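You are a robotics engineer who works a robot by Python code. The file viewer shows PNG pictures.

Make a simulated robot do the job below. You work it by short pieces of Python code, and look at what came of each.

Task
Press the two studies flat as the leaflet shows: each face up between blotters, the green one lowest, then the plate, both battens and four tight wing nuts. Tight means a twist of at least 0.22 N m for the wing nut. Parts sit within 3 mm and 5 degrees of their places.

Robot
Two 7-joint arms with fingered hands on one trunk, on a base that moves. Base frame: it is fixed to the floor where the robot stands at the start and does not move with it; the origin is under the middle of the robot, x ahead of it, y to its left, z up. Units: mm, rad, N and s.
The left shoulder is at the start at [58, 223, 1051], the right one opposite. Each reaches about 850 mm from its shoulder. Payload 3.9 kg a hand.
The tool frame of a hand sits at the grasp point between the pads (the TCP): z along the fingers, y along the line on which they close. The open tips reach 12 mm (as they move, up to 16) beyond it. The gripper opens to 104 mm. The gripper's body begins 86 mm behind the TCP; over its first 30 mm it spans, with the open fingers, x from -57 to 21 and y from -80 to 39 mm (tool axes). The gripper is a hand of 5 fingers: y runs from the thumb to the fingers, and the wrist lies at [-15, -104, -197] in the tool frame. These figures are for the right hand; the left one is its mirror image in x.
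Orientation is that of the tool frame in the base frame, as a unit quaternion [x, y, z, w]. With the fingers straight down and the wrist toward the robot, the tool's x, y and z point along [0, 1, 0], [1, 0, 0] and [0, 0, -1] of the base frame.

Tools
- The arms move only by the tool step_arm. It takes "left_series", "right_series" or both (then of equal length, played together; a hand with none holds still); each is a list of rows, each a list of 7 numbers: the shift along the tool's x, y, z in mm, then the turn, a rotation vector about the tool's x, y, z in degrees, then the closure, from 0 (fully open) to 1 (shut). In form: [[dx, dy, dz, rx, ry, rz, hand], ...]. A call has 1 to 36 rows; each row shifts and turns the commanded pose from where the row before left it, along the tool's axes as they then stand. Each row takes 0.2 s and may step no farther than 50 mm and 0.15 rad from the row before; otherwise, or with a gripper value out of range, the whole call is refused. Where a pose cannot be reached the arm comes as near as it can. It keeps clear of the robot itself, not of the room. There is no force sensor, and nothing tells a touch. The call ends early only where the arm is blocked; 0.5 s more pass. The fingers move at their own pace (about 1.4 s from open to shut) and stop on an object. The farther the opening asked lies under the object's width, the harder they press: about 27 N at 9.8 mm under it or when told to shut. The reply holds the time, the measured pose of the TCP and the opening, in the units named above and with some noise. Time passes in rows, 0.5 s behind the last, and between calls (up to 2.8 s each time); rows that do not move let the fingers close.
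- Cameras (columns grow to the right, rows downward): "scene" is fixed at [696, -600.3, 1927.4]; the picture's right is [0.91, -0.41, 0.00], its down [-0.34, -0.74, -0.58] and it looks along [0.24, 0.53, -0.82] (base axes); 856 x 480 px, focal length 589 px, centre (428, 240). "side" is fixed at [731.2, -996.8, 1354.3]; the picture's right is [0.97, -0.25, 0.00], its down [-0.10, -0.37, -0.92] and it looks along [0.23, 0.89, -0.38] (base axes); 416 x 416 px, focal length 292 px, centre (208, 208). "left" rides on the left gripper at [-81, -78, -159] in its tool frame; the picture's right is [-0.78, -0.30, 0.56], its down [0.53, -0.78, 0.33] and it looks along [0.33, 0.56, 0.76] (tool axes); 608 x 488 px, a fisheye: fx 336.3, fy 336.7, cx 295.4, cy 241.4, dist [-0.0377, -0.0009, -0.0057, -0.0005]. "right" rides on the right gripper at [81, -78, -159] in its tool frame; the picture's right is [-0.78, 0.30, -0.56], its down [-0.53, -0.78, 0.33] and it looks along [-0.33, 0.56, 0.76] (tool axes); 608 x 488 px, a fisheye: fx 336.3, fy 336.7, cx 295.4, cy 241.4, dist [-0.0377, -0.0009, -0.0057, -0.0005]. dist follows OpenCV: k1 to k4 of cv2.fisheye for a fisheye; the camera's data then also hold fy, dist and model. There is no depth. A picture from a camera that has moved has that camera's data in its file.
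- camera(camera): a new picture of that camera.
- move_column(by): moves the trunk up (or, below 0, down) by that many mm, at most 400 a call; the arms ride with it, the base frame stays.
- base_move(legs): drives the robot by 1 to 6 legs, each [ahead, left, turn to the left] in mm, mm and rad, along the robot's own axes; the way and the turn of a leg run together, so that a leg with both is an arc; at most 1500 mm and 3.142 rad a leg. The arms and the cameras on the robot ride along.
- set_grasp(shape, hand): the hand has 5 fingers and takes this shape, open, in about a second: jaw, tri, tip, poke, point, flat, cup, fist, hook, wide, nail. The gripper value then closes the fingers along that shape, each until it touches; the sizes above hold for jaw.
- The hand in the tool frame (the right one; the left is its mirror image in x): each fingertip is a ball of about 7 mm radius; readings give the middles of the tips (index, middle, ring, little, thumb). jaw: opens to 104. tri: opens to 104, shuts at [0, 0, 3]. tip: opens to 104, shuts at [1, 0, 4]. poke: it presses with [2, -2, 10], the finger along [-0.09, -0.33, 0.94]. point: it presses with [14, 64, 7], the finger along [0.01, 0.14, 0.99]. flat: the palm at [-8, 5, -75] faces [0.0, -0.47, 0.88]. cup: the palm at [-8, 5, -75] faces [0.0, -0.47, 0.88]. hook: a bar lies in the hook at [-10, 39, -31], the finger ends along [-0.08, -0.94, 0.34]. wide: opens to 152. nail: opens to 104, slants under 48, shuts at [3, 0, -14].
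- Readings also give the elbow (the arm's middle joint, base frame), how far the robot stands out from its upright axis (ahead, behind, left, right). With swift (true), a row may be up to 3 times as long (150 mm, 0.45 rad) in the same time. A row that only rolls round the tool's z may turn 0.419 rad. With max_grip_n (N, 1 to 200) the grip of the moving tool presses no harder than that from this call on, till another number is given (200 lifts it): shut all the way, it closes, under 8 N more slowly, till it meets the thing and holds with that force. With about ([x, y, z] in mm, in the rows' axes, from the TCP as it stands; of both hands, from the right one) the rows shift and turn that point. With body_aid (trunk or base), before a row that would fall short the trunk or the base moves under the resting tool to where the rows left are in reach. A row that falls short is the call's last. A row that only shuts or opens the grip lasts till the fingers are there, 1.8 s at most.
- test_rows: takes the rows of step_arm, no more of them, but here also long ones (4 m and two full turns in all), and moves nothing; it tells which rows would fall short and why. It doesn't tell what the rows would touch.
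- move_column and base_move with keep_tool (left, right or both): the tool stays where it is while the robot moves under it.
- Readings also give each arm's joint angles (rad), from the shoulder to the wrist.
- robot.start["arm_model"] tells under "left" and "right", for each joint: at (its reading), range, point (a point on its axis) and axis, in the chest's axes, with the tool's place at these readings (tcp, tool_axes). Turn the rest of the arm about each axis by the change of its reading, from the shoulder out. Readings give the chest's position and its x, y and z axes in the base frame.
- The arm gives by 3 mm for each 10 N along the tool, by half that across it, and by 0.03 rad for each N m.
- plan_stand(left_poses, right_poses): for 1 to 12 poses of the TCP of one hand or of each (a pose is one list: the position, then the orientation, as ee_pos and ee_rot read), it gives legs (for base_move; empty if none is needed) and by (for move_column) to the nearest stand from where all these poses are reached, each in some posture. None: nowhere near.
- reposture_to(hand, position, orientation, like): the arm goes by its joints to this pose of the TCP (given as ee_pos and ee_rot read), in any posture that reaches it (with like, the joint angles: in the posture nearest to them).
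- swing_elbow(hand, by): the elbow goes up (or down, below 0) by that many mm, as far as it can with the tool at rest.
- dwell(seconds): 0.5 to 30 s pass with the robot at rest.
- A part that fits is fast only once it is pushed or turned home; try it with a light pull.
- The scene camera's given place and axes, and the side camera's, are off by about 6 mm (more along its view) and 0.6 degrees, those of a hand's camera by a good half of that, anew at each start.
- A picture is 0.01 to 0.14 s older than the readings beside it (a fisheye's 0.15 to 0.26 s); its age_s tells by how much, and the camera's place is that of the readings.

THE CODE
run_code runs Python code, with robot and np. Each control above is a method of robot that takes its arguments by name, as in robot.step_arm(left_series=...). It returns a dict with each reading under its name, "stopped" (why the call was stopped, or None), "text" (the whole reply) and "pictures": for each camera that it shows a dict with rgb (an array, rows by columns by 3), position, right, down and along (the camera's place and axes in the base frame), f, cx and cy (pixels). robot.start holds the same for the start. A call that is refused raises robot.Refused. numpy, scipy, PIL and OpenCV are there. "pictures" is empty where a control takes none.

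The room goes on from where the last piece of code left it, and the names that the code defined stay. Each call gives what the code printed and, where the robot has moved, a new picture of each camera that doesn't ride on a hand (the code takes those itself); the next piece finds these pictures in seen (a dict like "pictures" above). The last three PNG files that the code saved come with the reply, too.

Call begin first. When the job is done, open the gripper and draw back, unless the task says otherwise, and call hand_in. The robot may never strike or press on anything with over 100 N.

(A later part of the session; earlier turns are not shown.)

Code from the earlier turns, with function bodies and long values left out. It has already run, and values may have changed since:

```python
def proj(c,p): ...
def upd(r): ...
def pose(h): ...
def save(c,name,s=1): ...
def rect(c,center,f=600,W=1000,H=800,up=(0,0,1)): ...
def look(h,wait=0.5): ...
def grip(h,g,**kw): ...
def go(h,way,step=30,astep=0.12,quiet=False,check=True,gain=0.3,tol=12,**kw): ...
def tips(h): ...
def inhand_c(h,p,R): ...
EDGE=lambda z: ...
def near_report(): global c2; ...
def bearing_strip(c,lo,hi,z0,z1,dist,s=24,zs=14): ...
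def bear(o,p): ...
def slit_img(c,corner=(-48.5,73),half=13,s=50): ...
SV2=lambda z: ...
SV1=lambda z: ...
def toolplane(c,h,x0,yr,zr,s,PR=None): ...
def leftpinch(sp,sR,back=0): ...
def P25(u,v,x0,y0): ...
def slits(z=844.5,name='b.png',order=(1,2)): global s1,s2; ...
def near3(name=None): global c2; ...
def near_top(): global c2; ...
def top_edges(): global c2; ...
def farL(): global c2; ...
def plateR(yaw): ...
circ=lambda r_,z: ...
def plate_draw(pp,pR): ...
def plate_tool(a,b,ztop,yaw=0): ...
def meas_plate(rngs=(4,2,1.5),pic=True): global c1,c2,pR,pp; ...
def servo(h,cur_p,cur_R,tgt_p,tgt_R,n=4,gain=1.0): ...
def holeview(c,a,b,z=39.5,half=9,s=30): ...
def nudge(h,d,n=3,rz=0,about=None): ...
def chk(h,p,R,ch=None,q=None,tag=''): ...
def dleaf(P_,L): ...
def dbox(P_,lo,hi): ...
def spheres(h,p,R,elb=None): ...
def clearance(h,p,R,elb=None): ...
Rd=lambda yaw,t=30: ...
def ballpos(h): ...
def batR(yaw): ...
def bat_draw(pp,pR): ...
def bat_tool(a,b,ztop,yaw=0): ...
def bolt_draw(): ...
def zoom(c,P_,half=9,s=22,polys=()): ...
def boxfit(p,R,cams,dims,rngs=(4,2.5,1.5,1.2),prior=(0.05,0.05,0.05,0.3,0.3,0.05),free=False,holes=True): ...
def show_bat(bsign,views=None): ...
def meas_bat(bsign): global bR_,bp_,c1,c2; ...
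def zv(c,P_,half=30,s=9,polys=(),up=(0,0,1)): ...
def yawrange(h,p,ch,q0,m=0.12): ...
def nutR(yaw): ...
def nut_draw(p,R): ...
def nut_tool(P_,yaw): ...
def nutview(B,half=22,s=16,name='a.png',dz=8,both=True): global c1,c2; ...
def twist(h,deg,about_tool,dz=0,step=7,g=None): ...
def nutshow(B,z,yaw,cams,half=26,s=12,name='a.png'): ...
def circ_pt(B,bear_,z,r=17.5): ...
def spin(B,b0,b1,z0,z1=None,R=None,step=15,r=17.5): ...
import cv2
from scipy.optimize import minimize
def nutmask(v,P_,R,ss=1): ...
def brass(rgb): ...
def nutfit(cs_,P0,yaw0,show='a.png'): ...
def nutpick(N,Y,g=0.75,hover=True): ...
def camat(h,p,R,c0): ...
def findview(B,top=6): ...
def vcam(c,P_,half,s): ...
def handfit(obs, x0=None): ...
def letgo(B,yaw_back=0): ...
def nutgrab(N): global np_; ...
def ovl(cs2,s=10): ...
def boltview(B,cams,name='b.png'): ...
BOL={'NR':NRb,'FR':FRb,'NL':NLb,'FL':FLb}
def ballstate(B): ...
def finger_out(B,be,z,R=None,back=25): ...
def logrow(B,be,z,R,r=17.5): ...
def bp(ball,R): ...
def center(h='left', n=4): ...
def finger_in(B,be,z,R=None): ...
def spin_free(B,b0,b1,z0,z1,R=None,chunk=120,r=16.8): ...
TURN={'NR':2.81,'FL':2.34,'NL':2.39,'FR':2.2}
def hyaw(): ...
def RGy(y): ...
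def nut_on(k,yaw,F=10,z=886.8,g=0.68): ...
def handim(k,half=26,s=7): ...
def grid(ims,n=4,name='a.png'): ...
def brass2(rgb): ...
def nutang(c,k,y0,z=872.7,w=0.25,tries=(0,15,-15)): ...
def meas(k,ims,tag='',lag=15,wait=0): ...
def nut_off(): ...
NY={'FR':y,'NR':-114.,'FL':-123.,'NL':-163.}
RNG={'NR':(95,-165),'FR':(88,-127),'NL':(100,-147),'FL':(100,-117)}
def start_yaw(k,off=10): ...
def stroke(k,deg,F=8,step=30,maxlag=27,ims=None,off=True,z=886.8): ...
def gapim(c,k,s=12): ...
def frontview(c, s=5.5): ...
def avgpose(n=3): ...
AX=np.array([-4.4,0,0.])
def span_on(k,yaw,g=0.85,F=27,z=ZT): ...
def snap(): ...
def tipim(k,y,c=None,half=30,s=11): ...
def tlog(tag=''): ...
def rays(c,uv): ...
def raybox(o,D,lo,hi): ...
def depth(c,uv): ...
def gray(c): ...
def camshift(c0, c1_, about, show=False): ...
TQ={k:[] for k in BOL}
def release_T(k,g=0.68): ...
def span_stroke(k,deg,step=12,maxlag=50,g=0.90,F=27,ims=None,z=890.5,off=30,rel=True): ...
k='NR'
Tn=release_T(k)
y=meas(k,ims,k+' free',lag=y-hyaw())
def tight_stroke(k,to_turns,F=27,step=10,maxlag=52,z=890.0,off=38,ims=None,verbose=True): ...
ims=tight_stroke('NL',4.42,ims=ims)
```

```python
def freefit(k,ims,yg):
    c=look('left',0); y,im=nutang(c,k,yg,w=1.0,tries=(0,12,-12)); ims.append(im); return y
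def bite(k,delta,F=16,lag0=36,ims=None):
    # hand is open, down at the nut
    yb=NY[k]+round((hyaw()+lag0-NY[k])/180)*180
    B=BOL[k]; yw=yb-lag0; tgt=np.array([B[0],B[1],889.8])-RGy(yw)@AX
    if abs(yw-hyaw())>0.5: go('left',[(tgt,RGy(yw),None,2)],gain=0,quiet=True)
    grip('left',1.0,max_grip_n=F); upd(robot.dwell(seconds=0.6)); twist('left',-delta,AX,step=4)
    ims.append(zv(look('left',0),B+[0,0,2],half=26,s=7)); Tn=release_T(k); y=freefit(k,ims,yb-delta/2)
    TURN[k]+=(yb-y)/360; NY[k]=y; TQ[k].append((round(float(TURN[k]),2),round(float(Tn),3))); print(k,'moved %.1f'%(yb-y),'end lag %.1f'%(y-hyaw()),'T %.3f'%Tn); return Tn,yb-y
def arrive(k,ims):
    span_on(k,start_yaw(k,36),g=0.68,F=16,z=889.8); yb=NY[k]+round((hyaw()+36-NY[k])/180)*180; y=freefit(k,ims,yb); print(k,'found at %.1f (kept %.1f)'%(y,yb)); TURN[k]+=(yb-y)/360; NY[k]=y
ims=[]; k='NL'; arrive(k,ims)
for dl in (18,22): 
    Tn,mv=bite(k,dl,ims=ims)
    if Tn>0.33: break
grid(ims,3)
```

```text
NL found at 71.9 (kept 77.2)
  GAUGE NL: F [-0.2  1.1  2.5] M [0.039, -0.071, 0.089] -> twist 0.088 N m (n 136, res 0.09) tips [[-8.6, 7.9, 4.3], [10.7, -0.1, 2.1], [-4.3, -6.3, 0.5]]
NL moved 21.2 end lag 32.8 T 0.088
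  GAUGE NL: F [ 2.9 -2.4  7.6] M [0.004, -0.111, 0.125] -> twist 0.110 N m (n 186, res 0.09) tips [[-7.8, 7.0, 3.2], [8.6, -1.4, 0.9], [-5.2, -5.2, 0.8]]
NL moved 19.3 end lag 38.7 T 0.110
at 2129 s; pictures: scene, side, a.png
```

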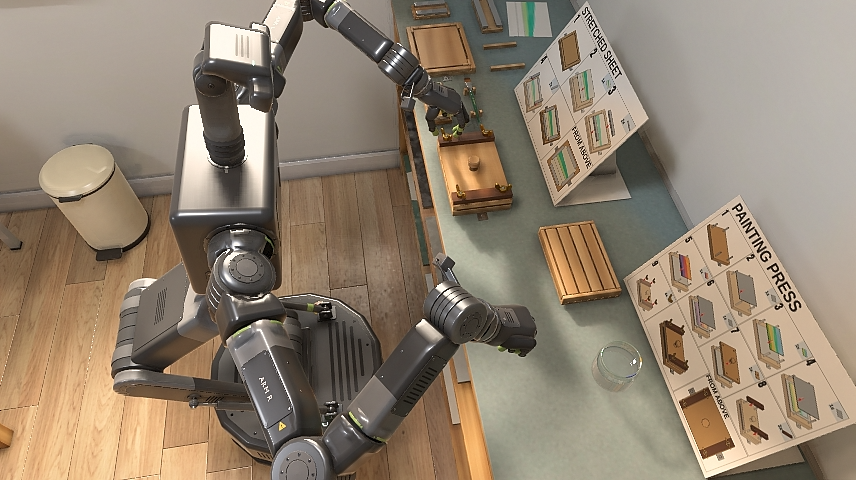

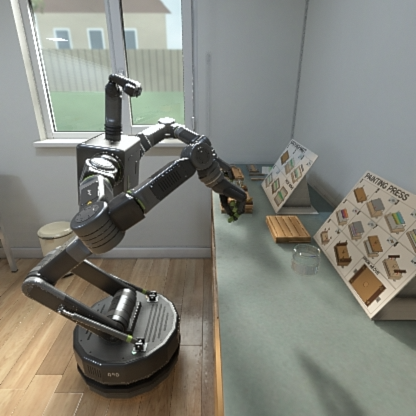

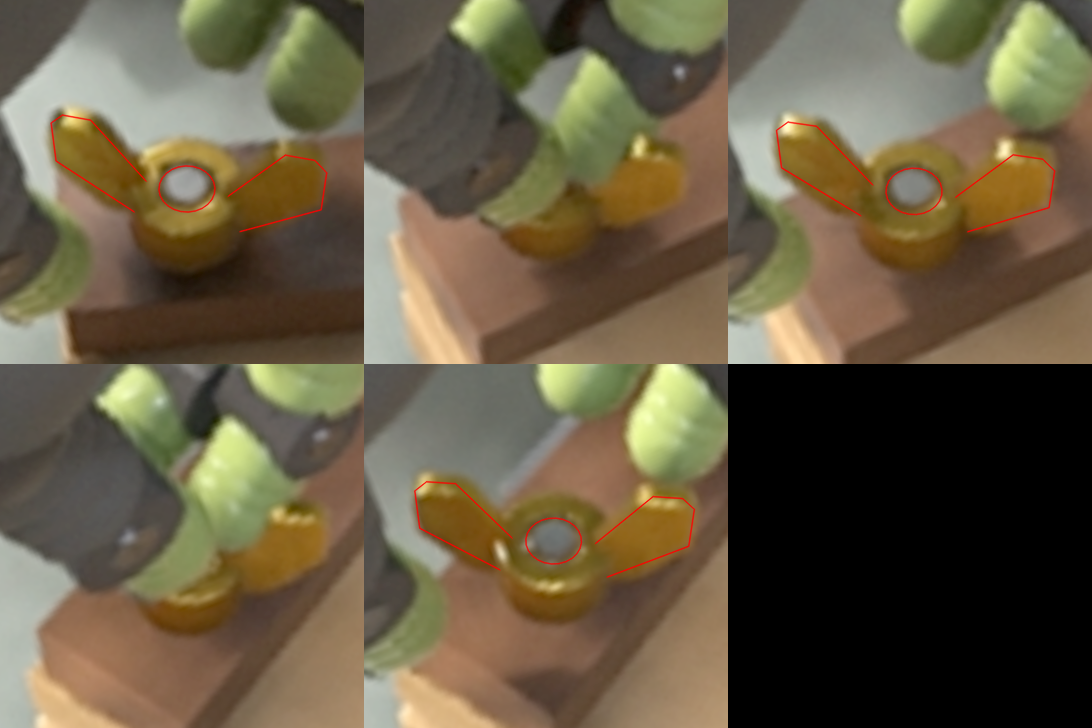

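```python
ims=[]
for dl in (22,22,22):
    Tn,mv=bite(k,dl,F=10,lag0=44,ims=ims)
    if Tn>0.2: break
grid(ims,4); print(TQ[k])
```

```text
GAUGE NL: F [4.9 3.8 2.9] M [-0.018, -0.049, 0.144] -> twist 0.126 N m (n 190, res 0.06) tips [[-9.2, 12.8, 5.0], [8.4, -1.3, 0.6], [-1.2, -11.9, 2.7]]
NL moved 22.6 end lag 43.4 T 0.126
  GAUGE NL: F [-0.6  4.2  0.4] M [-0.017, -0.009, 0.213] -> twist 0.228 N m (n 195, res 0.08) tips [[-8.4, 13.8, 3.3], [7.9, 1.2, 1.1], [-1.6, -12.9, 3.4]]
NL moved 15.7 end lag 50.3 T 0.228
[(4.23, np.float64(0.093)), (4.22, 0.154), (4.3, 0.088), (4.35, 0.11), (4.41, 0.126), (4.46, 0.228)]
at 2146 s; pictures: scene, side, a.png
```

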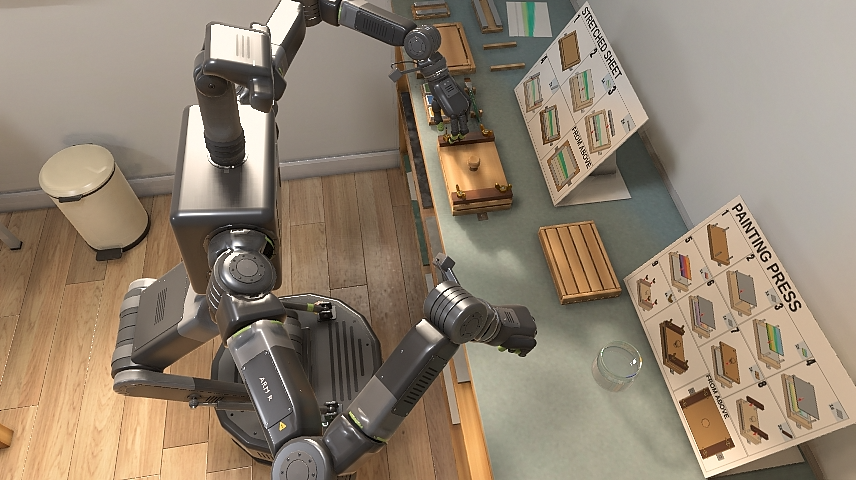

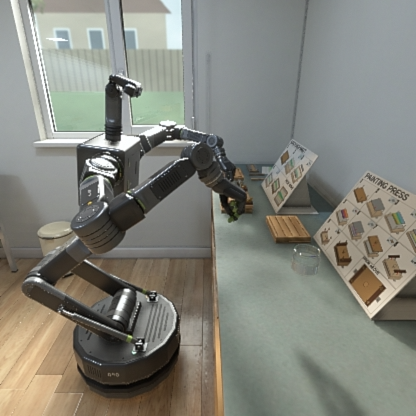

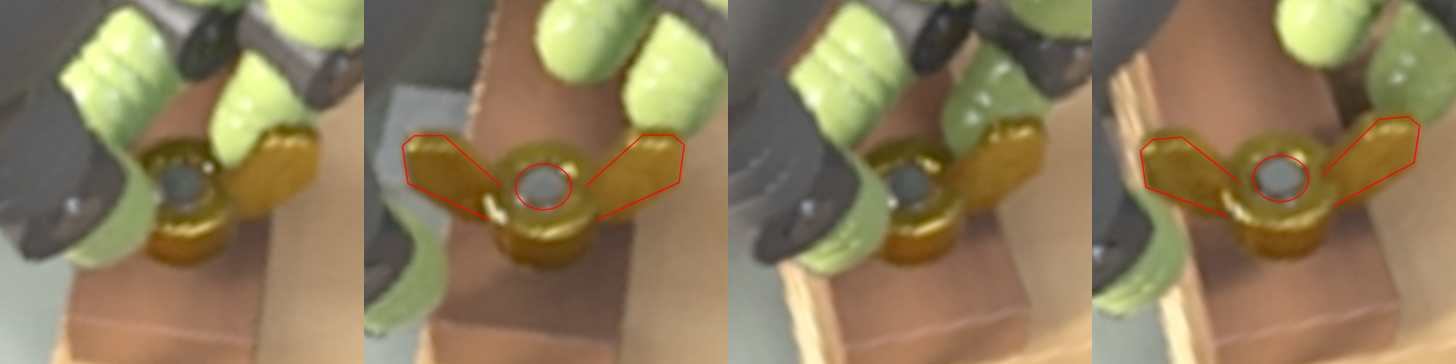

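```python
def arrive(k,ims,off=44):
    span_on(k,start_yaw(k,off),g=0.68,F=10,z=889.8); yb=NY[k]+round((hyaw()+off-NY[k])/180)*180; y=freefit(k,ims,yb); print(k,'found at %.1f (kept %.1f)'%(y,yb)); TURN[k]+=(yb-y)/360; NY[k]=y
nudge('left',[0,0,40],n=3)
ims=[]
for k in ('NR','FR'):
    arrive(k,ims)
    for dl in (20,20,20,20):
        Tn,mv=bite(k,dl,F=10,lag0=44,ims=ims)
        if Tn>0.2: break
    nudge('left',[0,0,40],n=3); print(TQ[k])
grid([cv2.resize(i,(280,280)) for i in ims],5)
```

```text
NR found at 22.3 (kept 21.9)
  GAUGE NR: F [-2.1  5.5 -1. ] M [0.01, 0.005, 0.28] -> twist 0.301 N m (n 117, res 0.09) tips [[-7.1, 17.3, 3.4], [9.7, 1.3, 0.8], [-3.6, -10.7, 1.9]]
NR moved 5.3 end lag 59.1 T 0.301
[(4.43, np.float64(0.133)), (4.45, 0.301)]
FR found at 79.2 (kept 77.0)
  GAUGE FR: F [-1.   0.3  0.3] M [0.004, -0.011, 0.15] -> twist 0.153 N m (n 170, res 0.04) tips [[-8.7, 13.4, 4.6], [9.5, -0.5, 1.1], [-0.5, -11.6, 1.7]]
FR moved 22.8 end lag 41.2 T 0.153
  GAUGE FR: F [ 0.2  3.1 -1.7] M [0.034, -0.011, 0.191] -> twist 0.193 N m (n 145, res 0.07) tips [[-8.9, 14.3, 4.2], [9.4, -0.6, 0.4], [-1.0, -12.9, 2.9]]
FR moved 17.7 end lag 46.3 T 0.193
  GAUGE FR: F [-0.7  3.6  0.2] M [-0.058, -0.001, 0.381] -> twist 0.388 N m (n 114, res 0.10) tips [[-10.5, 14.0, 4.6], [9.3, 0.6, 0.8], [-1.5, -12.1, 2.8]]
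FR moved 15.7 end lag 48.3 T 0.388
[(4.28, np.float64(0.056)), (4.34, 0.244), (4.39, 0.153), (4.44, 0.193), (4.49, 0.388)]
at 2192 s; pictures: scene, side, a.png
```

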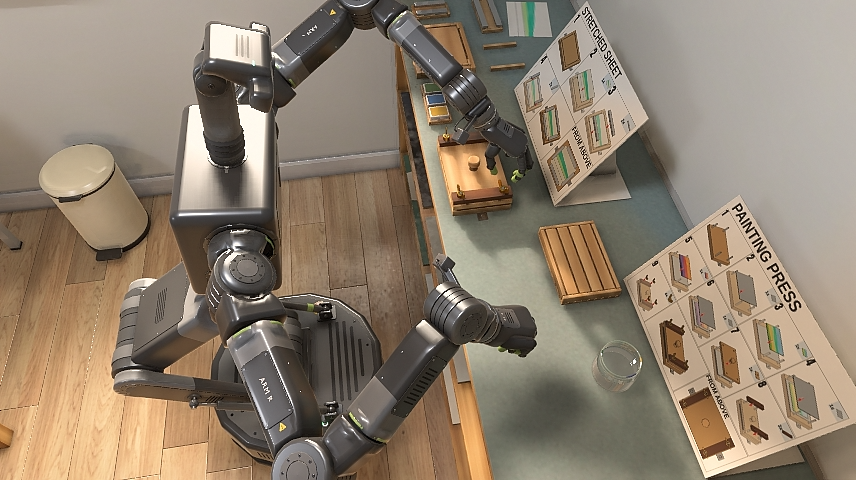

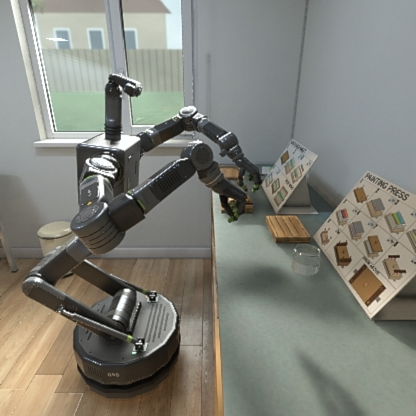

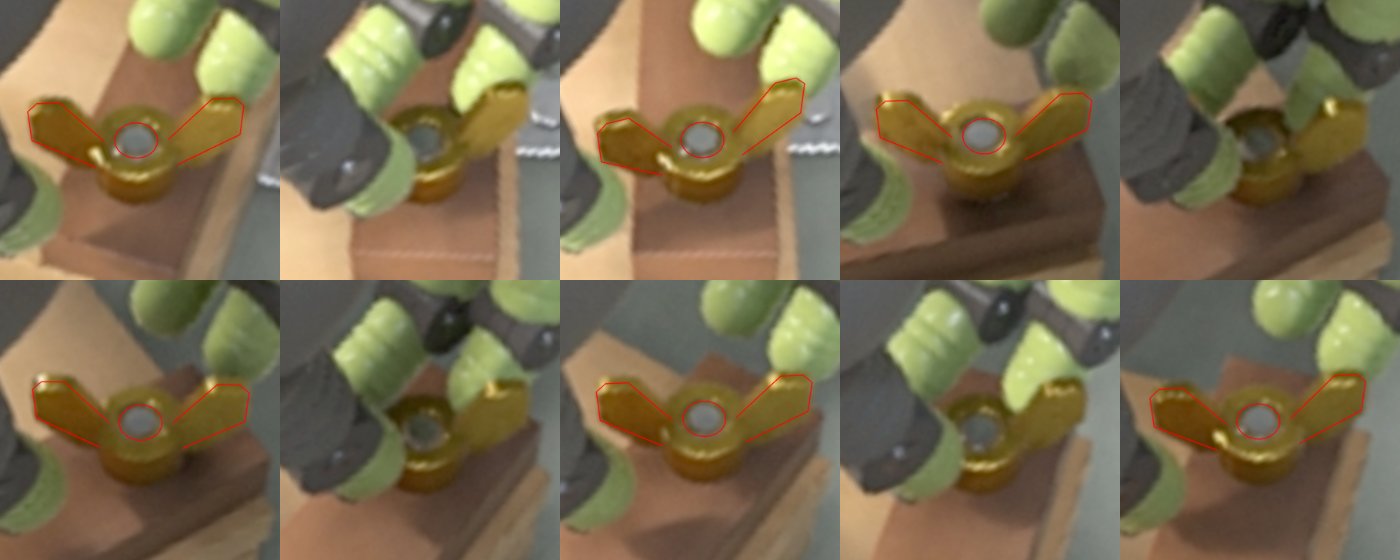

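```python
ims=[]
for k in ('FL','NL'):
    arrive(k,ims)
    for dl in (18,18,18,18,18):
        Tn,mv=bite(k,dl,F=11,lag0=43,ims=ims)
        if Tn>0.31: break
    nudge('left',[0,0,40],n=3); print(TQ[k])
grid([cv2.resize(i,(280,280)) for i in ims],5)
```

```text
FL found at 34.7 (kept 36.2)
  GAUGE FL: F [-2.1  0.3 -0.2] M [-0.023, -0.014, 0.202] -> twist 0.211 N m (n 174, res 0.04) tips [[-8.0, 11.4, 4.2], [9.4, -0.4, -0.5], [-2.8, -14.1, 3.1]]
FL moved 11.1 end lag 49.4 T 0.211
  GAUGE FL: F [-1.5  7.9 -0.3] M [0.03, 0.011, 0.219] -> twist 0.251 N m (n 175, res 0.06) tips [[-8.9, 11.5, 3.9], [9.5, -1.0, 1.2], [-3.0, -12.6, 2.6]]
FL moved 8.9 end lag 52.1 T 0.251
  GAUGE FL: F [1.  1.1 0. ] M [-0.039, -0.06, 0.246] -> twist 0.248 N m (n 158, res 0.07) tips [[-8.8, 12.5, 5.5], [8.2, -0.1, -0.1], [-2.6, -14.6, 3.2]]
FL moved 10.5 end lag 50.5 T 0.248
  GAUGE FL: F [1.4 6.2 2.9] M [-0.041, -0.022, 0.399] -> twist 0.434 N m (n 159, res 0.12) tips [[-7.6, 12.8, 4.0], [8.7, 0.3, 0.8], [-5.4, -14.3, 3.3]]
FL moved -0.4 end lag 61.4 T 0.434
[(4.4, 0.475), (4.43, 0.211), (4.46, 0.251), (4.49, 0.248), (4.49, 0.434)]
NL found at -7.5 (kept -6.8)
  GAUGE NL: F [ 3.3 12.8  0.4] M [0.003, -0.021, 0.36] -> twist 0.415 N m (n 242, res 0.09) tips [[-6.5, 17.8, 3.5], [8.8, 2.0, 2.1], [-3.4, -9.9, 3.8]]
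NL moved 4.5 end lag 56.8 T 0.415
[(4.23, np.float64(0.093)), (4.22, 0.154), (4.3, 0.088), (4.35, 0.11), (4.41, 0.126), (4.46, 0.228), (4.47, 0.415)]
at 2244 s; pictures: scene, side, a.png
```

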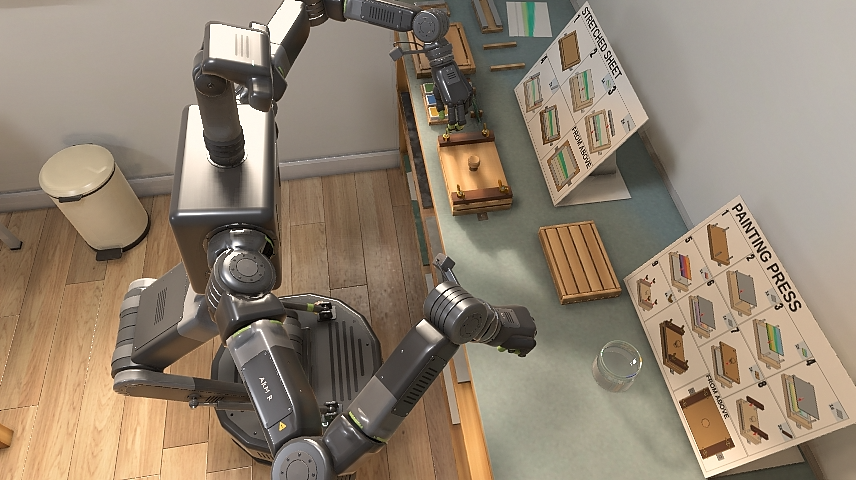

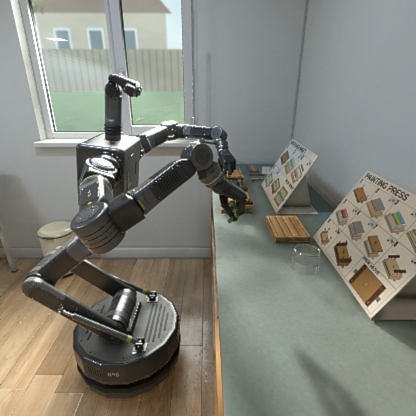

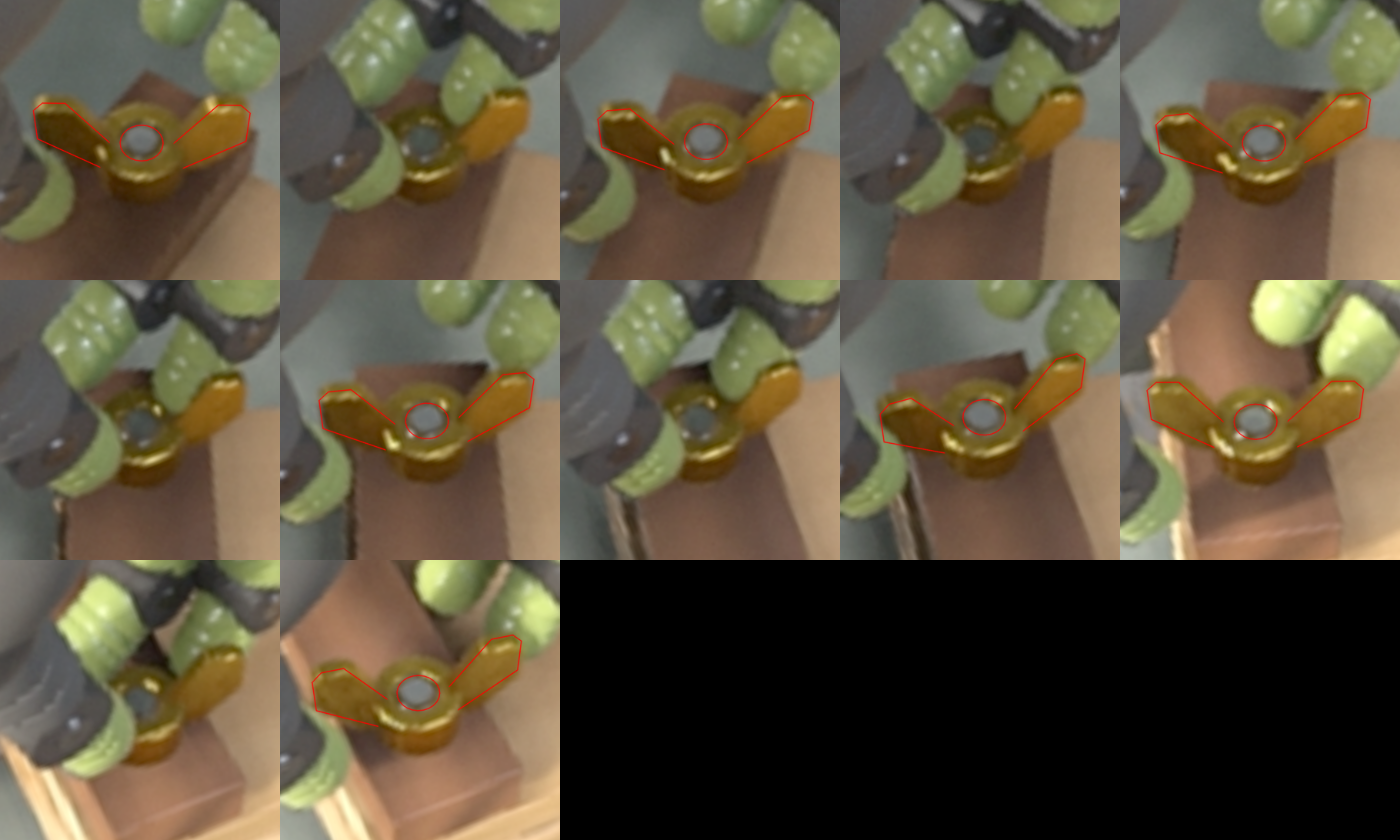

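```python
ims=[]
for k in ('NR','FL'):
    arrive(k,ims)
    for dl in (16,18,18):
        Tn,mv=bite(k,dl,F=17,lag0=43,ims=ims)
        if Tn>0.48: break
    nudge('left',[0,0,40],n=3); print(TQ[k])
grid([cv2.resize(i,(280,280)) for i in ims],5)
```

```text
NR found at 13.6 (kept 17.0)
  GAUGE NR: F [1.  4.6 3.5] M [-0.042, -0.046, 0.248] -> twist 0.259 N m (n 125, res 0.07) tips [[-8.7, 12.5, 5.0], [9.3, -4.4, -0.9], [-3.3, -11.4, 2.8]]
NR moved 9.2 end lag 49.8 T 0.259
  GAUGE NR: F [ 1.6 10.   0.9] M [-0.035, -0.044, 0.375] -> twist 0.422 N m (n 170, res 0.09) tips [[-8.1, 13.1, 3.7], [9.8, -4.4, -2.3], [-5.2, -11.3, 3.6]]
NR moved 4.1 end lag 56.9 T 0.422
  GAUGE NR: F [ 7.4 19.1 -2.2] M [0.054, 0.012, 0.617] -> twist 0.693 N m (n 191, res 0.10) tips [[-7.8, 14.1, 4.2], [10.1, -3.6, -2.0], [-6.3, -11.6, 1.9]]
NR moved 0.1 end lag 60.9 T 0.693
[(4.43, np.float64(0.133)), (4.45, 0.301), (4.48, 0.259), (4.49, 0.422), (4.49, 0.693)]
FL found at 0.7 (kept 4.5)
  GAUGE FL: F [ 4.  14.3  0.6] M [-0.034, -0.041, 0.528] -> twist 0.579 N m (n 170, res 0.11) tips [[-8.5, 14.8, 4.1], [8.8, -4.0, -0.8], [-5.5, -11.9, 2.3]]
FL moved -4.3 end lag 63.3 T 0.579
[(4.4, 0.475), (4.43, 0.211), (4.46, 0.251), (4.49, 0.248), (4.49, 0.434), (4.48, 0.579)]
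at 2292 s; pictures: scene, side, a.png
```

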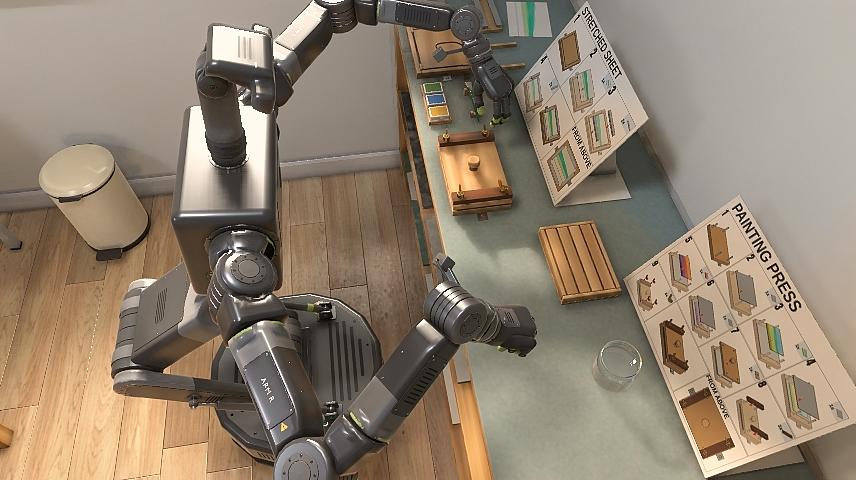

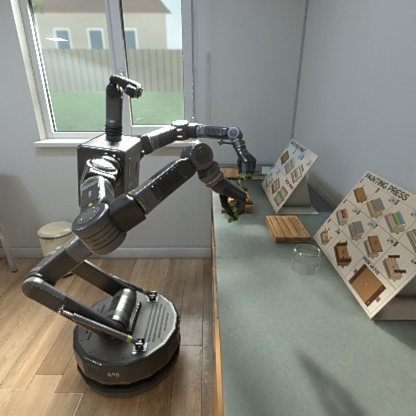

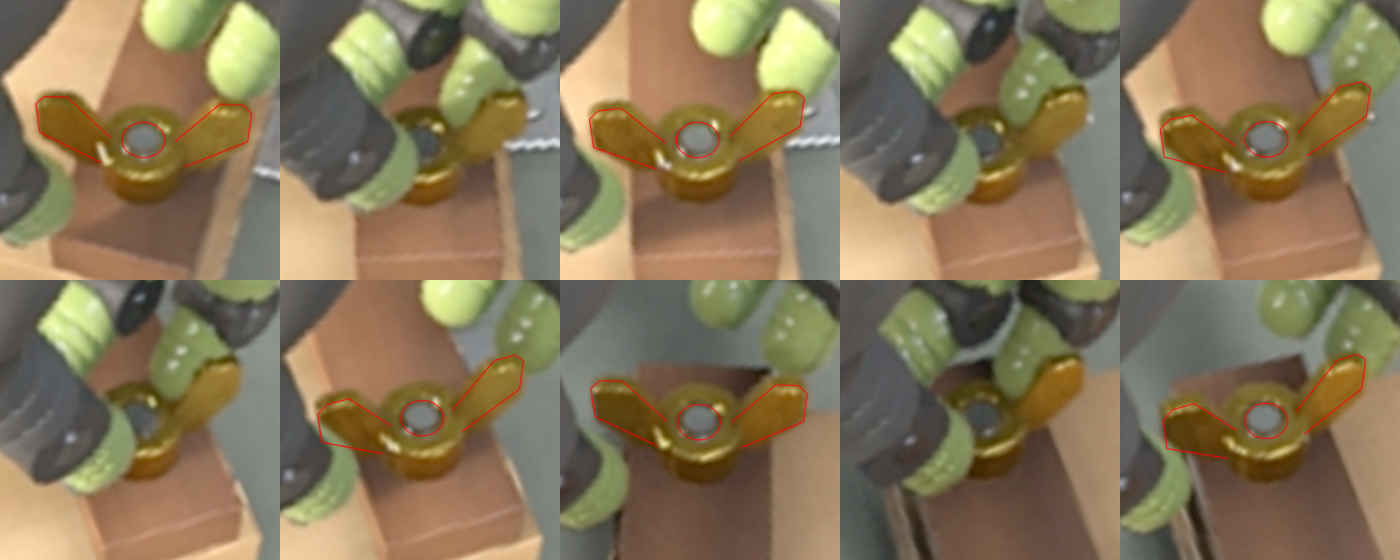

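```python
ims=[]
for k in ('FR','NL'):
    arrive(k,ims)
    for dl in (15,16,17,17):
        Tn,mv=bite(k,dl,F=17,lag0=43,ims=ims)
        if Tn>0.48 and mv<3: break
    nudge('left',[0,0,40],n=3); print(TQ[k])
grid([cv2.resize(i,(280,280)) for i in ims],5)
```

```text
FR found at 22.5 (kept 22.9)
  GAUGE FR: F [ 4.3 -4.8  3.7] M [-0.08, -0.071, 0.187] -> twist 0.152 N m (n 106, res 0.11) tips [[-9.4, 8.9, 5.2], [9.1, -3.9, -1.1], [-3.4, -13.6, 1.9]]
FR moved 17.7 end lag 40.3 T 0.152
  GAUGE FR: F [-4.7  3.5  2.8] M [-0.093, 0.004, 0.392] -> twist 0.429 N m (n 142, res 0.12) tips [[-8.4, 11.0, 5.0], [9.4, -4.8, -1.0], [-3.0, -13.3, 3.5]]
FR moved 8.2 end lag 50.8 T 0.429
  GAUGE FR: F [3.1 7.2 3. ] M [-0.053, -0.0, 0.423] -> twist 0.458 N m (n 174, res 0.10) tips [[-8.0, 11.2, 4.7], [9.4, -3.8, -2.0], [-3.9, -13.0, 2.0]]
FR moved 5.1 end lag 54.9 T 0.458
  GAUGE FR: F [-3.6  9.9  0.1] M [-0.022, 0.013, 0.319] -> twist 0.386 N m (n 177, res 0.07) tips [[-7.3, 12.9, 3.9], [9.5, -3.5, -2.1], [-4.4, -10.8, 1.7]]
FR moved 3.0 end lag 57.0 T 0.386
[(4.28, np.float64(0.056)), (4.34, 0.244), (4.39, 0.153), (4.44, 0.193), (4.49, 0.388), (4.54, 0.152), (4.56, 0.429), (4.57, 0.458), (4.58, 0.386)]
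NL found at -14.5 (kept -12.0)
  GAUGE NL: F [1.8 9.6 0.1] M [-0.051, -0.036, 0.26] -> twist 0.301 N m (n 226, res 0.09) tips [[-8.1, 12.8, 3.6], [9.0, -3.7, -1.2], [-2.4, -12.1, 2.8]]
NL moved 6.6 end lag 51.4 T 0.301
  GAUGE NL: F [ 7.8 11.1  1.8] M [-0.004, -0.092, 0.372] -> twist 0.427 N m (n 213, res 0.11) tips [[-9.5, 12.7, 3.9], [9.7, -5.2, -0.4], [-4.6, -10.8, 3.8]]
NL moved 9.0 end lag 50.0 T 0.427
  GAUGE NL: F [8.5 5.1 0.8] M [-0.036, -0.073, 0.311] -> twist 0.344 N m (n 235, res 0.09) tips [[-9.3, 11.9, 5.4], [10.2, -4.2, -0.8], [-3.9, -11.6, 2.9]]
NL moved 8.1 end lag 51.9 T 0.344
  GAUGE NL: F [11.  12.2 -0. ] M [0.003, -0.088, 0.442] -> twist 0.514 N m (n 199, res 0.12) tips [[-7.1, 15.1, 4.6], [9.4, -3.0, -0.6], [-4.4, -11.9, 3.1]]
NL moved 3.0 end lag 57.0 T 0.514
[(4.23, np.float64(0.093)), (4.22, 0.154), (4.3, 0.088), (4.35, 0.11), (4.41, 0.126), (4.46, 0.228), (4.47, 0.415), (4.5, 0.301), (4.52, 0.427), (4.54, 0.344), (4.55, 0.514)]
at 2368 s; pictures: scene, side, a.png
```

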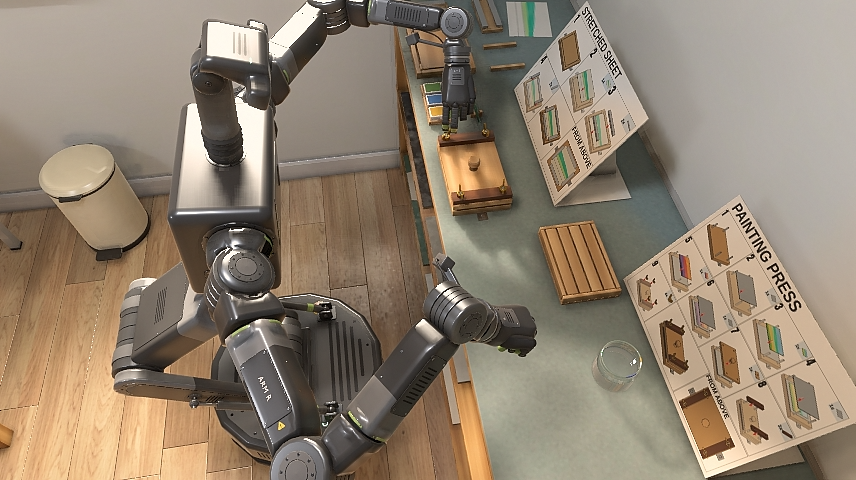

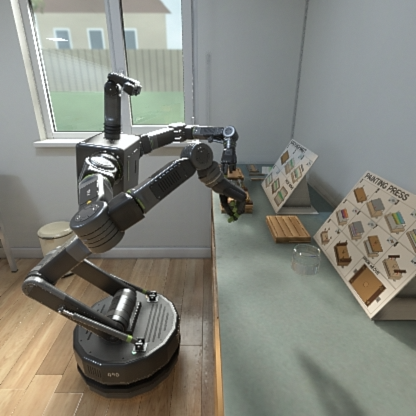

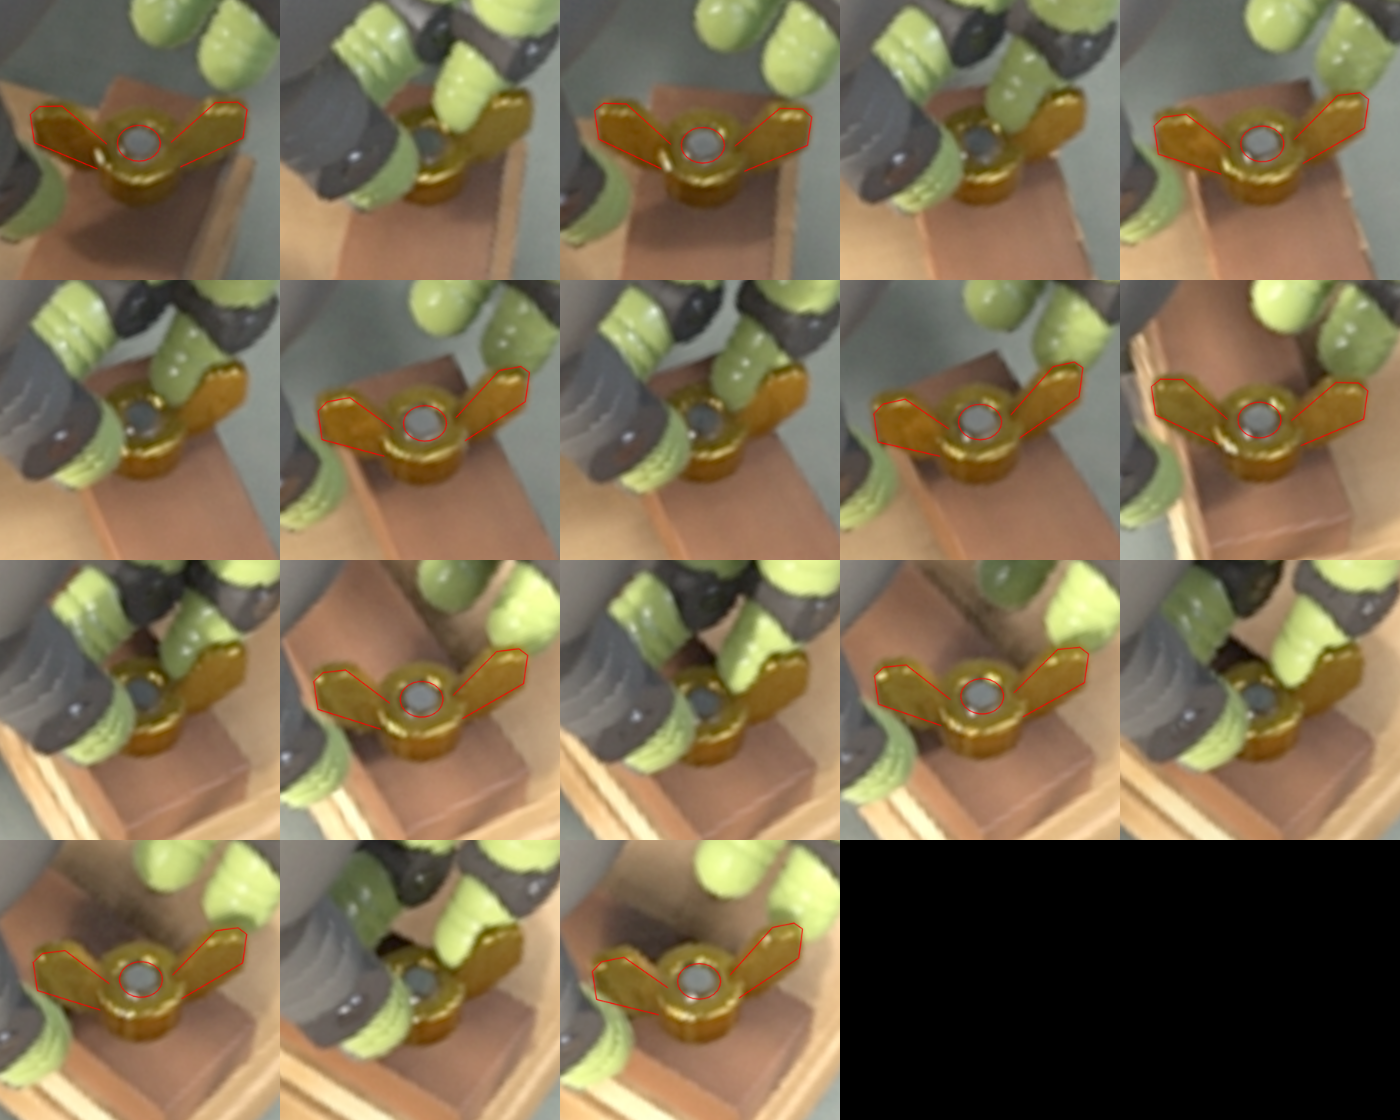

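```python
def nutturn(c0,c1_,k,y):
    # rotation of the nut between two pictures from one hand pose, from the shift of the two wing tips
    P0=np.array([*BOL[k][:2],872.3]); d=np.linalg.norm(np.array(c0['position'])-P0)
    c1b=dict(c0); c1b['rgb']=c1_['rgb']
    v0,v1=[rect(c,P0+[0,0,10],f=6*d,W=360,H=360) for c in (c0,c1b)]; m0,m1=[cv2.GaussianBlur(brass2(v['rgb']).astype(np.float32),(0,0),2) for v in (v0,v1)]
    sh=[];J=[]
    for L in ([16,0,17],[-16,0,17],[0,0,6]):
        u=proj(v0,P0+nutR(y)@L); u2=proj(v0,P0+nutR(y-1)@L); x,yy_=np.round(u).astype(int); h=42
        a_=m0[yy_-h:yy_+h,x-h:x+h]; best=[]
        f=lambda s: ((cv2.getRectSubPix(m1,(2*h,2*h),(x-0.5+s[0],yy_-0.5+s[1]))-a_)**2).sum()
        r=minimize(f,[0,0],method='Nelder-Mead',options=dict(initial_simplex=[[0,0],[3,0],[0,3]],xatol=0.02)); sh.append(r.x); J.append(u2-u)
    sh=np.array(sh); J=np.array(J); dj=J[0]-J[1]; return float((sh[0]-sh[1])@dj/(dj@dj))
def gauge(c_free,c_load,k):
    pm,Rm=pose('left'); t,r,n,s,sd=camshift(c_free,c_load,pm); Fh=Rm@((Rm.T@t)/np.array([.15,.15,.3])); M=r/0.03
    rr=(pm-BOL[k])/1000; return M[2]+rr[0]*Fh[1]-rr[1]*Fh[0],Fh,M
def squeeze_test(k,F,ims,hold=1.5):
    c0=look('left',0.6); grip('left',1.0,max_grip_n=F); c1_=look('left',hold); t1=tips('left').copy(); ims.append(zv(c1_,BOL[k]+[0,0,2],half=26,s=7)); grip('left',0.68); c2_=look('left',0.9)
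    Ta,_,_=gauge(c0,c1_,k); Tn,Fh,M=gauge(c2_,c1_,k); mv=nutturn(c0,c2_,k,NY[k]); NY[k]-=mv; TURN[k]+=mv/360
    print(k,'F',F,'twist %.3f (%.3f)'%(Tn,Ta),'side',Fh,'Mxy',np.round(M[:2],2).tolist(),'nut turned %.1f deg'%mv,t1[[0,1,4],:2].tolist()); return Tn,mv
ims=[]; k='NR'; arrive(k,ims,off=54)
for F in (10,17,24):
    Tn,mv=squeeze_test(k,F,ims)
    if Tn>0.45: break
grid(ims,4)
```

```text
NR found at -0.9 (kept 0.2)
NR F 10 twist 0.133 (0.132) side [ 1.1  2.6 -1.5] Mxy [-0.0, 0.01] nut turned -0.1 deg [[-9.5, 16.5], [9.8, 1.4], [-2.2, -13.7]]
NR F 17 twist 0.225 (0.227) side [-1.4  4.7 -0.6] Mxy [0.01, 0.02] nut turned 0.1 deg [[-8.0, 14.8], [9.5, -3.1], [-2.9, -11.1]]
NR F 24 twist 0.243 (0.248) side [ 0.4  6.8 -0.8] Mxy [0.01, -0.01] nut turned -0.0 deg [[-7.5, 14.4], [9.6, -5.1], [-3.5, -9.6]]
at 2393 s; pictures: scene, side, a.png
```

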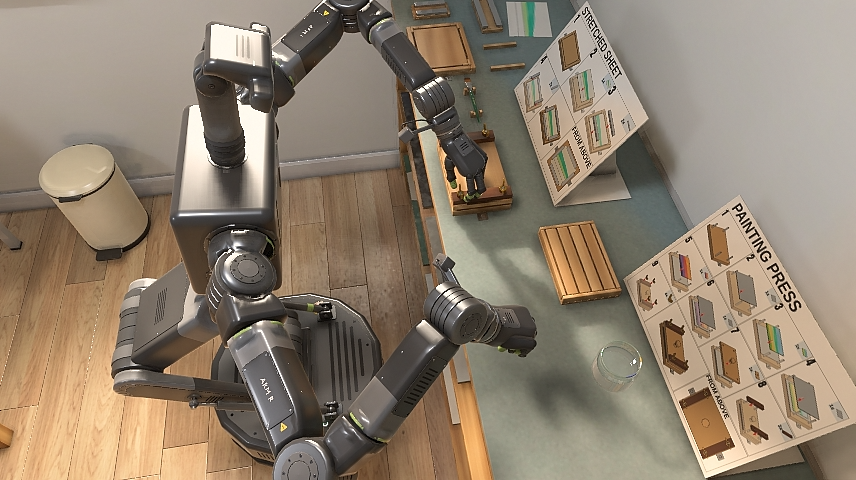

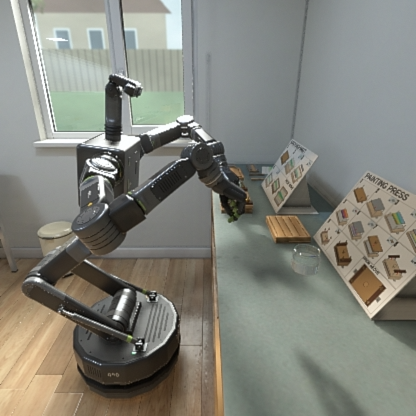

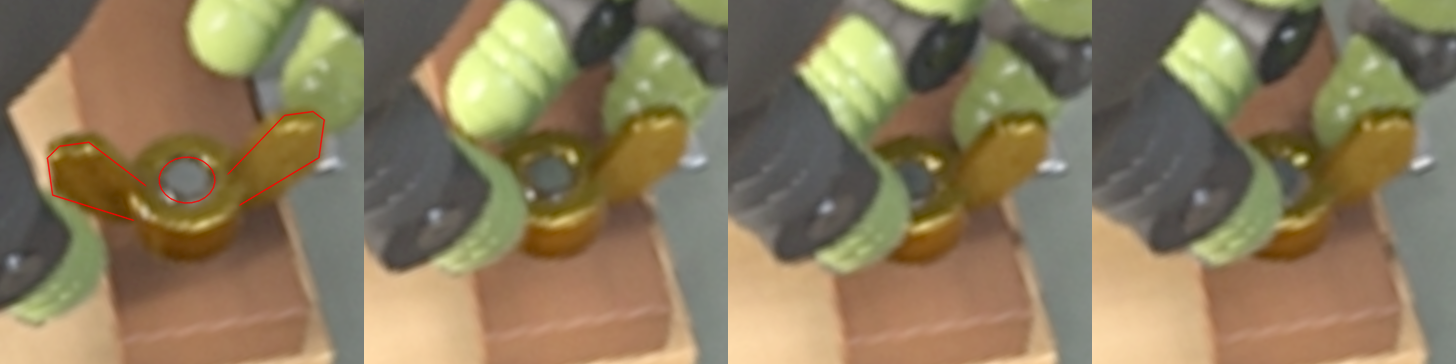

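```python
def twist_test(k,F,delta,ims,lag0=48):
    B=BOL[k]; yb=NY[k]+round((hyaw()+lag0-NY[k])/180)*180; NY[k]=yb; yw=yb-lag0; tgt=np.array([B[0],B[1],889.8])-RGy(yw)@AX
    go('left',[(tgt,RGy(yw),None,2)],gain=0,quiet=True); c0=look('left',0.5)
    grip('left',1.0,max_grip_n=F); upd(robot.dwell(seconds=0.8)); twist('left',-delta,AX,step=2.5)
    c1_=look('left',0.8); ims.append(zv(c1_,B+[0,0,2],half=26,s=7)); t1=tips('left').copy(); grip('left',0.68); c2_=look('left',0.9); Tn,Fh,M=gauge(c2_,c1_,k)
    go('left',[(tgt,RGy(yw),None,2)],gain=0,quiet=True); c3=look('left',0.5)
    t,r,*_=camshift(c0,c3,pose('left')[0]); mv=nutturn(c0,c3,k,yb)-np.degrees(r[2]); NY[k]-=mv; TURN[k]+=mv/360
    TQ[k].append((round(float(TURN[k]),3),round(float(Tn),3),round(mv,1)))
    print(k,'F',F,'d',delta,'twist %.3f'%Tn,'side',Fh,'Mxy',np.round(M[:2],2).tolist(),'nut turned %.1f deg'%mv,'(hand %.2f)'%np.degrees(r[2]),t1[[0,4],:2].tolist()); return Tn,mv
ims=[]
for dl in (5,8,11):
    Tn,mv=twist_test(k,17,dl,ims)
    if Tn>0.45: break
nudge('left',[0,0,40],n=3)
k='FL'; arrive(k,ims,off=48)
for dl in (5,8,11):
    Tn,mv=twist_test(k,17,dl,ims)
    if Tn>0.45: break
nudge('left',[0,0,40],n=3)
grid(ims,4)
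```

```text
NR F 17 d 5 twist 0.406 side [8.3 9.4 0.3] Mxy [-0.03, -0.05] nut turned 0.0 deg (hand -0.12) [[-9.1, 14.2], [-2.9, -11.8]]
NR F 17 d 8 twist 0.404 side [2.2 7.8 0.6] Mxy [0.0, -0.03] nut turned -0.3 deg (hand 0.33) [[-7.7, 13.8], [-3.7, -12.1]]
NR F 17 d 11 twist 0.490 side [ 8.5 10.6 -0.9] Mxy [-0.03, -0.03] nut turned 0.5 deg (hand -0.02) [[-7.7, 15.1], [-5.1, -12.3]]
FL found at 1.5 (kept 4.9)
FL F 17 d 5 twist 0.405 side [-1.6  3.8 -0.7] Mxy [-0.02, -0.01] nut turned 0.3 deg (hand -0.50) [[-8.0, 15.7], [-4.8, -9.8]]
FL F 17 d 8 twist 0.430 side [0.7 6.8 0.6] Mxy [-0.03, -0.03] nut turned 0.2 deg (hand -0.24) [[-7.9, 15.0], [-4.7, -10.9]]
FL F 17 d 11 twist 0.503 side [1.  6.4 2.8] Mxy [-0.01, -0.02] nut turned -0.5 deg (hand 0.02) [[-8.3, 15.4], [-6.8, -11.4]]
at 2457 s; pictures: scene, side, a.png
```

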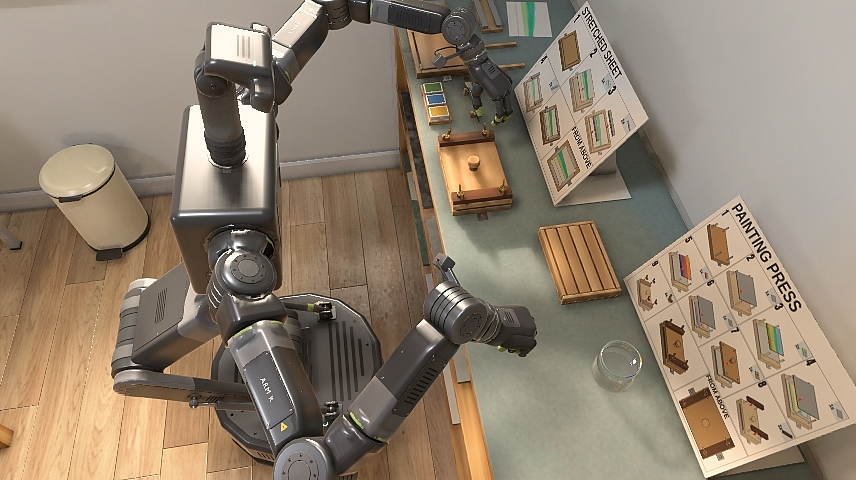

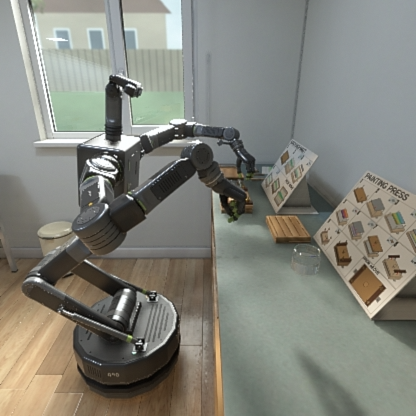

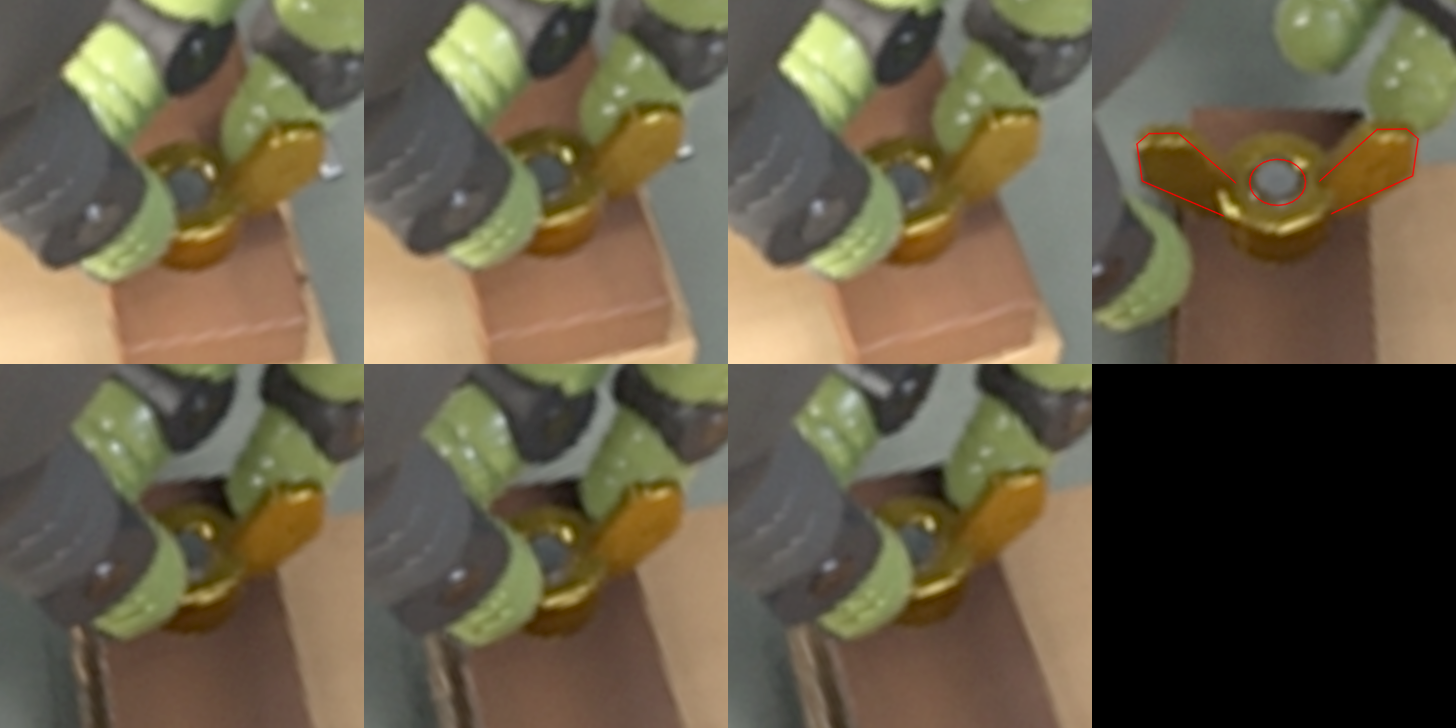

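```python
ims=[]
for k in ('FR','NL'):
    arrive(k,ims,off=48)
    if k=='FR':
        ca=look('left',0.5); twist('left',3,AX); cb=look('left',0.5); t,r,*_=camshift(ca,cb,pose('left')[0]); print('check: hand turned %.2f, nut seen turning %.2f'%(np.degrees(r[2]),nutturn(ca,cb,k,NY[k])))
    for dl in (5,8,11,11,12):
        Tn,mv=twist_test(k,17,dl,ims)
        if Tn>0.45 and mv<1.5: break
    nudge('left',[0,0,40],n=3)
grid(ims,4)
```

```text
FR found at -14.1 (kept -11.5)
check: hand turned 3.11, nut seen turning 2.74
FR F 17 d 5 twist 0.337 side [ 5.1  8.8 -1.3] Mxy [-0.01, -0.02] nut turned 0.4 deg (hand -0.36) [[-8.7, 14.3], [-4.2, -11.8]]
FR F 17 d 8 twist 0.432 side [1.9 9.9 0.8] Mxy [0.0, -0.01] nut turned 1.1 deg (hand -0.19) [[-9.0, 14.6], [-3.6, -11.6]]
FR F 17 d 11 twist 0.447 side [8.5 8.2 0.2] Mxy [-0.06, -0.07] nut turned 2.7 deg (hand -0.02) [[-8.8, 14.6], [-4.1, -12.2]]
FR F 17 d 11 twist 0.414 side [4.3 9.7 0.9] Mxy [-0.03, -0.0] nut turned 2.4 deg (hand 0.12) [[-8.0, 14.9], [-3.9, -11.9]]
FR F 17 d 12 twist 0.539 side [6.6 7.1 0.2] Mxy [-0.07, -0.02] nut turned 3.5 deg (hand -0.21) [[-8.7, 13.5], [-4.8, -11.4]]
NL found at 142.6 (kept 138.9)
NL F 17 d 5 twist 0.241 side [-0.3 -4.1  0.5] Mxy [0.04, -0.02] nut turned -0.2 deg (hand -0.09) [[-7.8, 9.9], [-3.1, -13.3]]
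NL F 17 d 8 twist 0.295 side [-0.1 -6.4  2.2] Mxy [-0.01, -0.02] nut turned -0.5 deg (hand -0.32) [[-9.5, 11.2], [-4.2, -12.9]]
NL F 17 d 11 twist 0.344 side [-6.4 -2.2  2.2] Mxy [-0.02, 0.04] nut turned -0.1 deg (hand -0.00) [[-7.9, 11.2], [-3.4, -13.2]]
NL F 17 d 11 twist 0.267 side [ 0.6 -4.4 -0.6] Mxy [0.04, 0.01] nut turned -0.3 deg (hand 0.09) [[-7.4, 10.6], [-5.0, -13.2]]
NL F 17 d 12 twist 0.452 side [-9.2 -4.3  3.1] Mxy [0.03, 0.07] nut turned 3.6 deg (hand 0.23) [[-7.3, 9.9], [-2.6, -13.1]]
at 2570 s; pictures: scene, side, a.png
```

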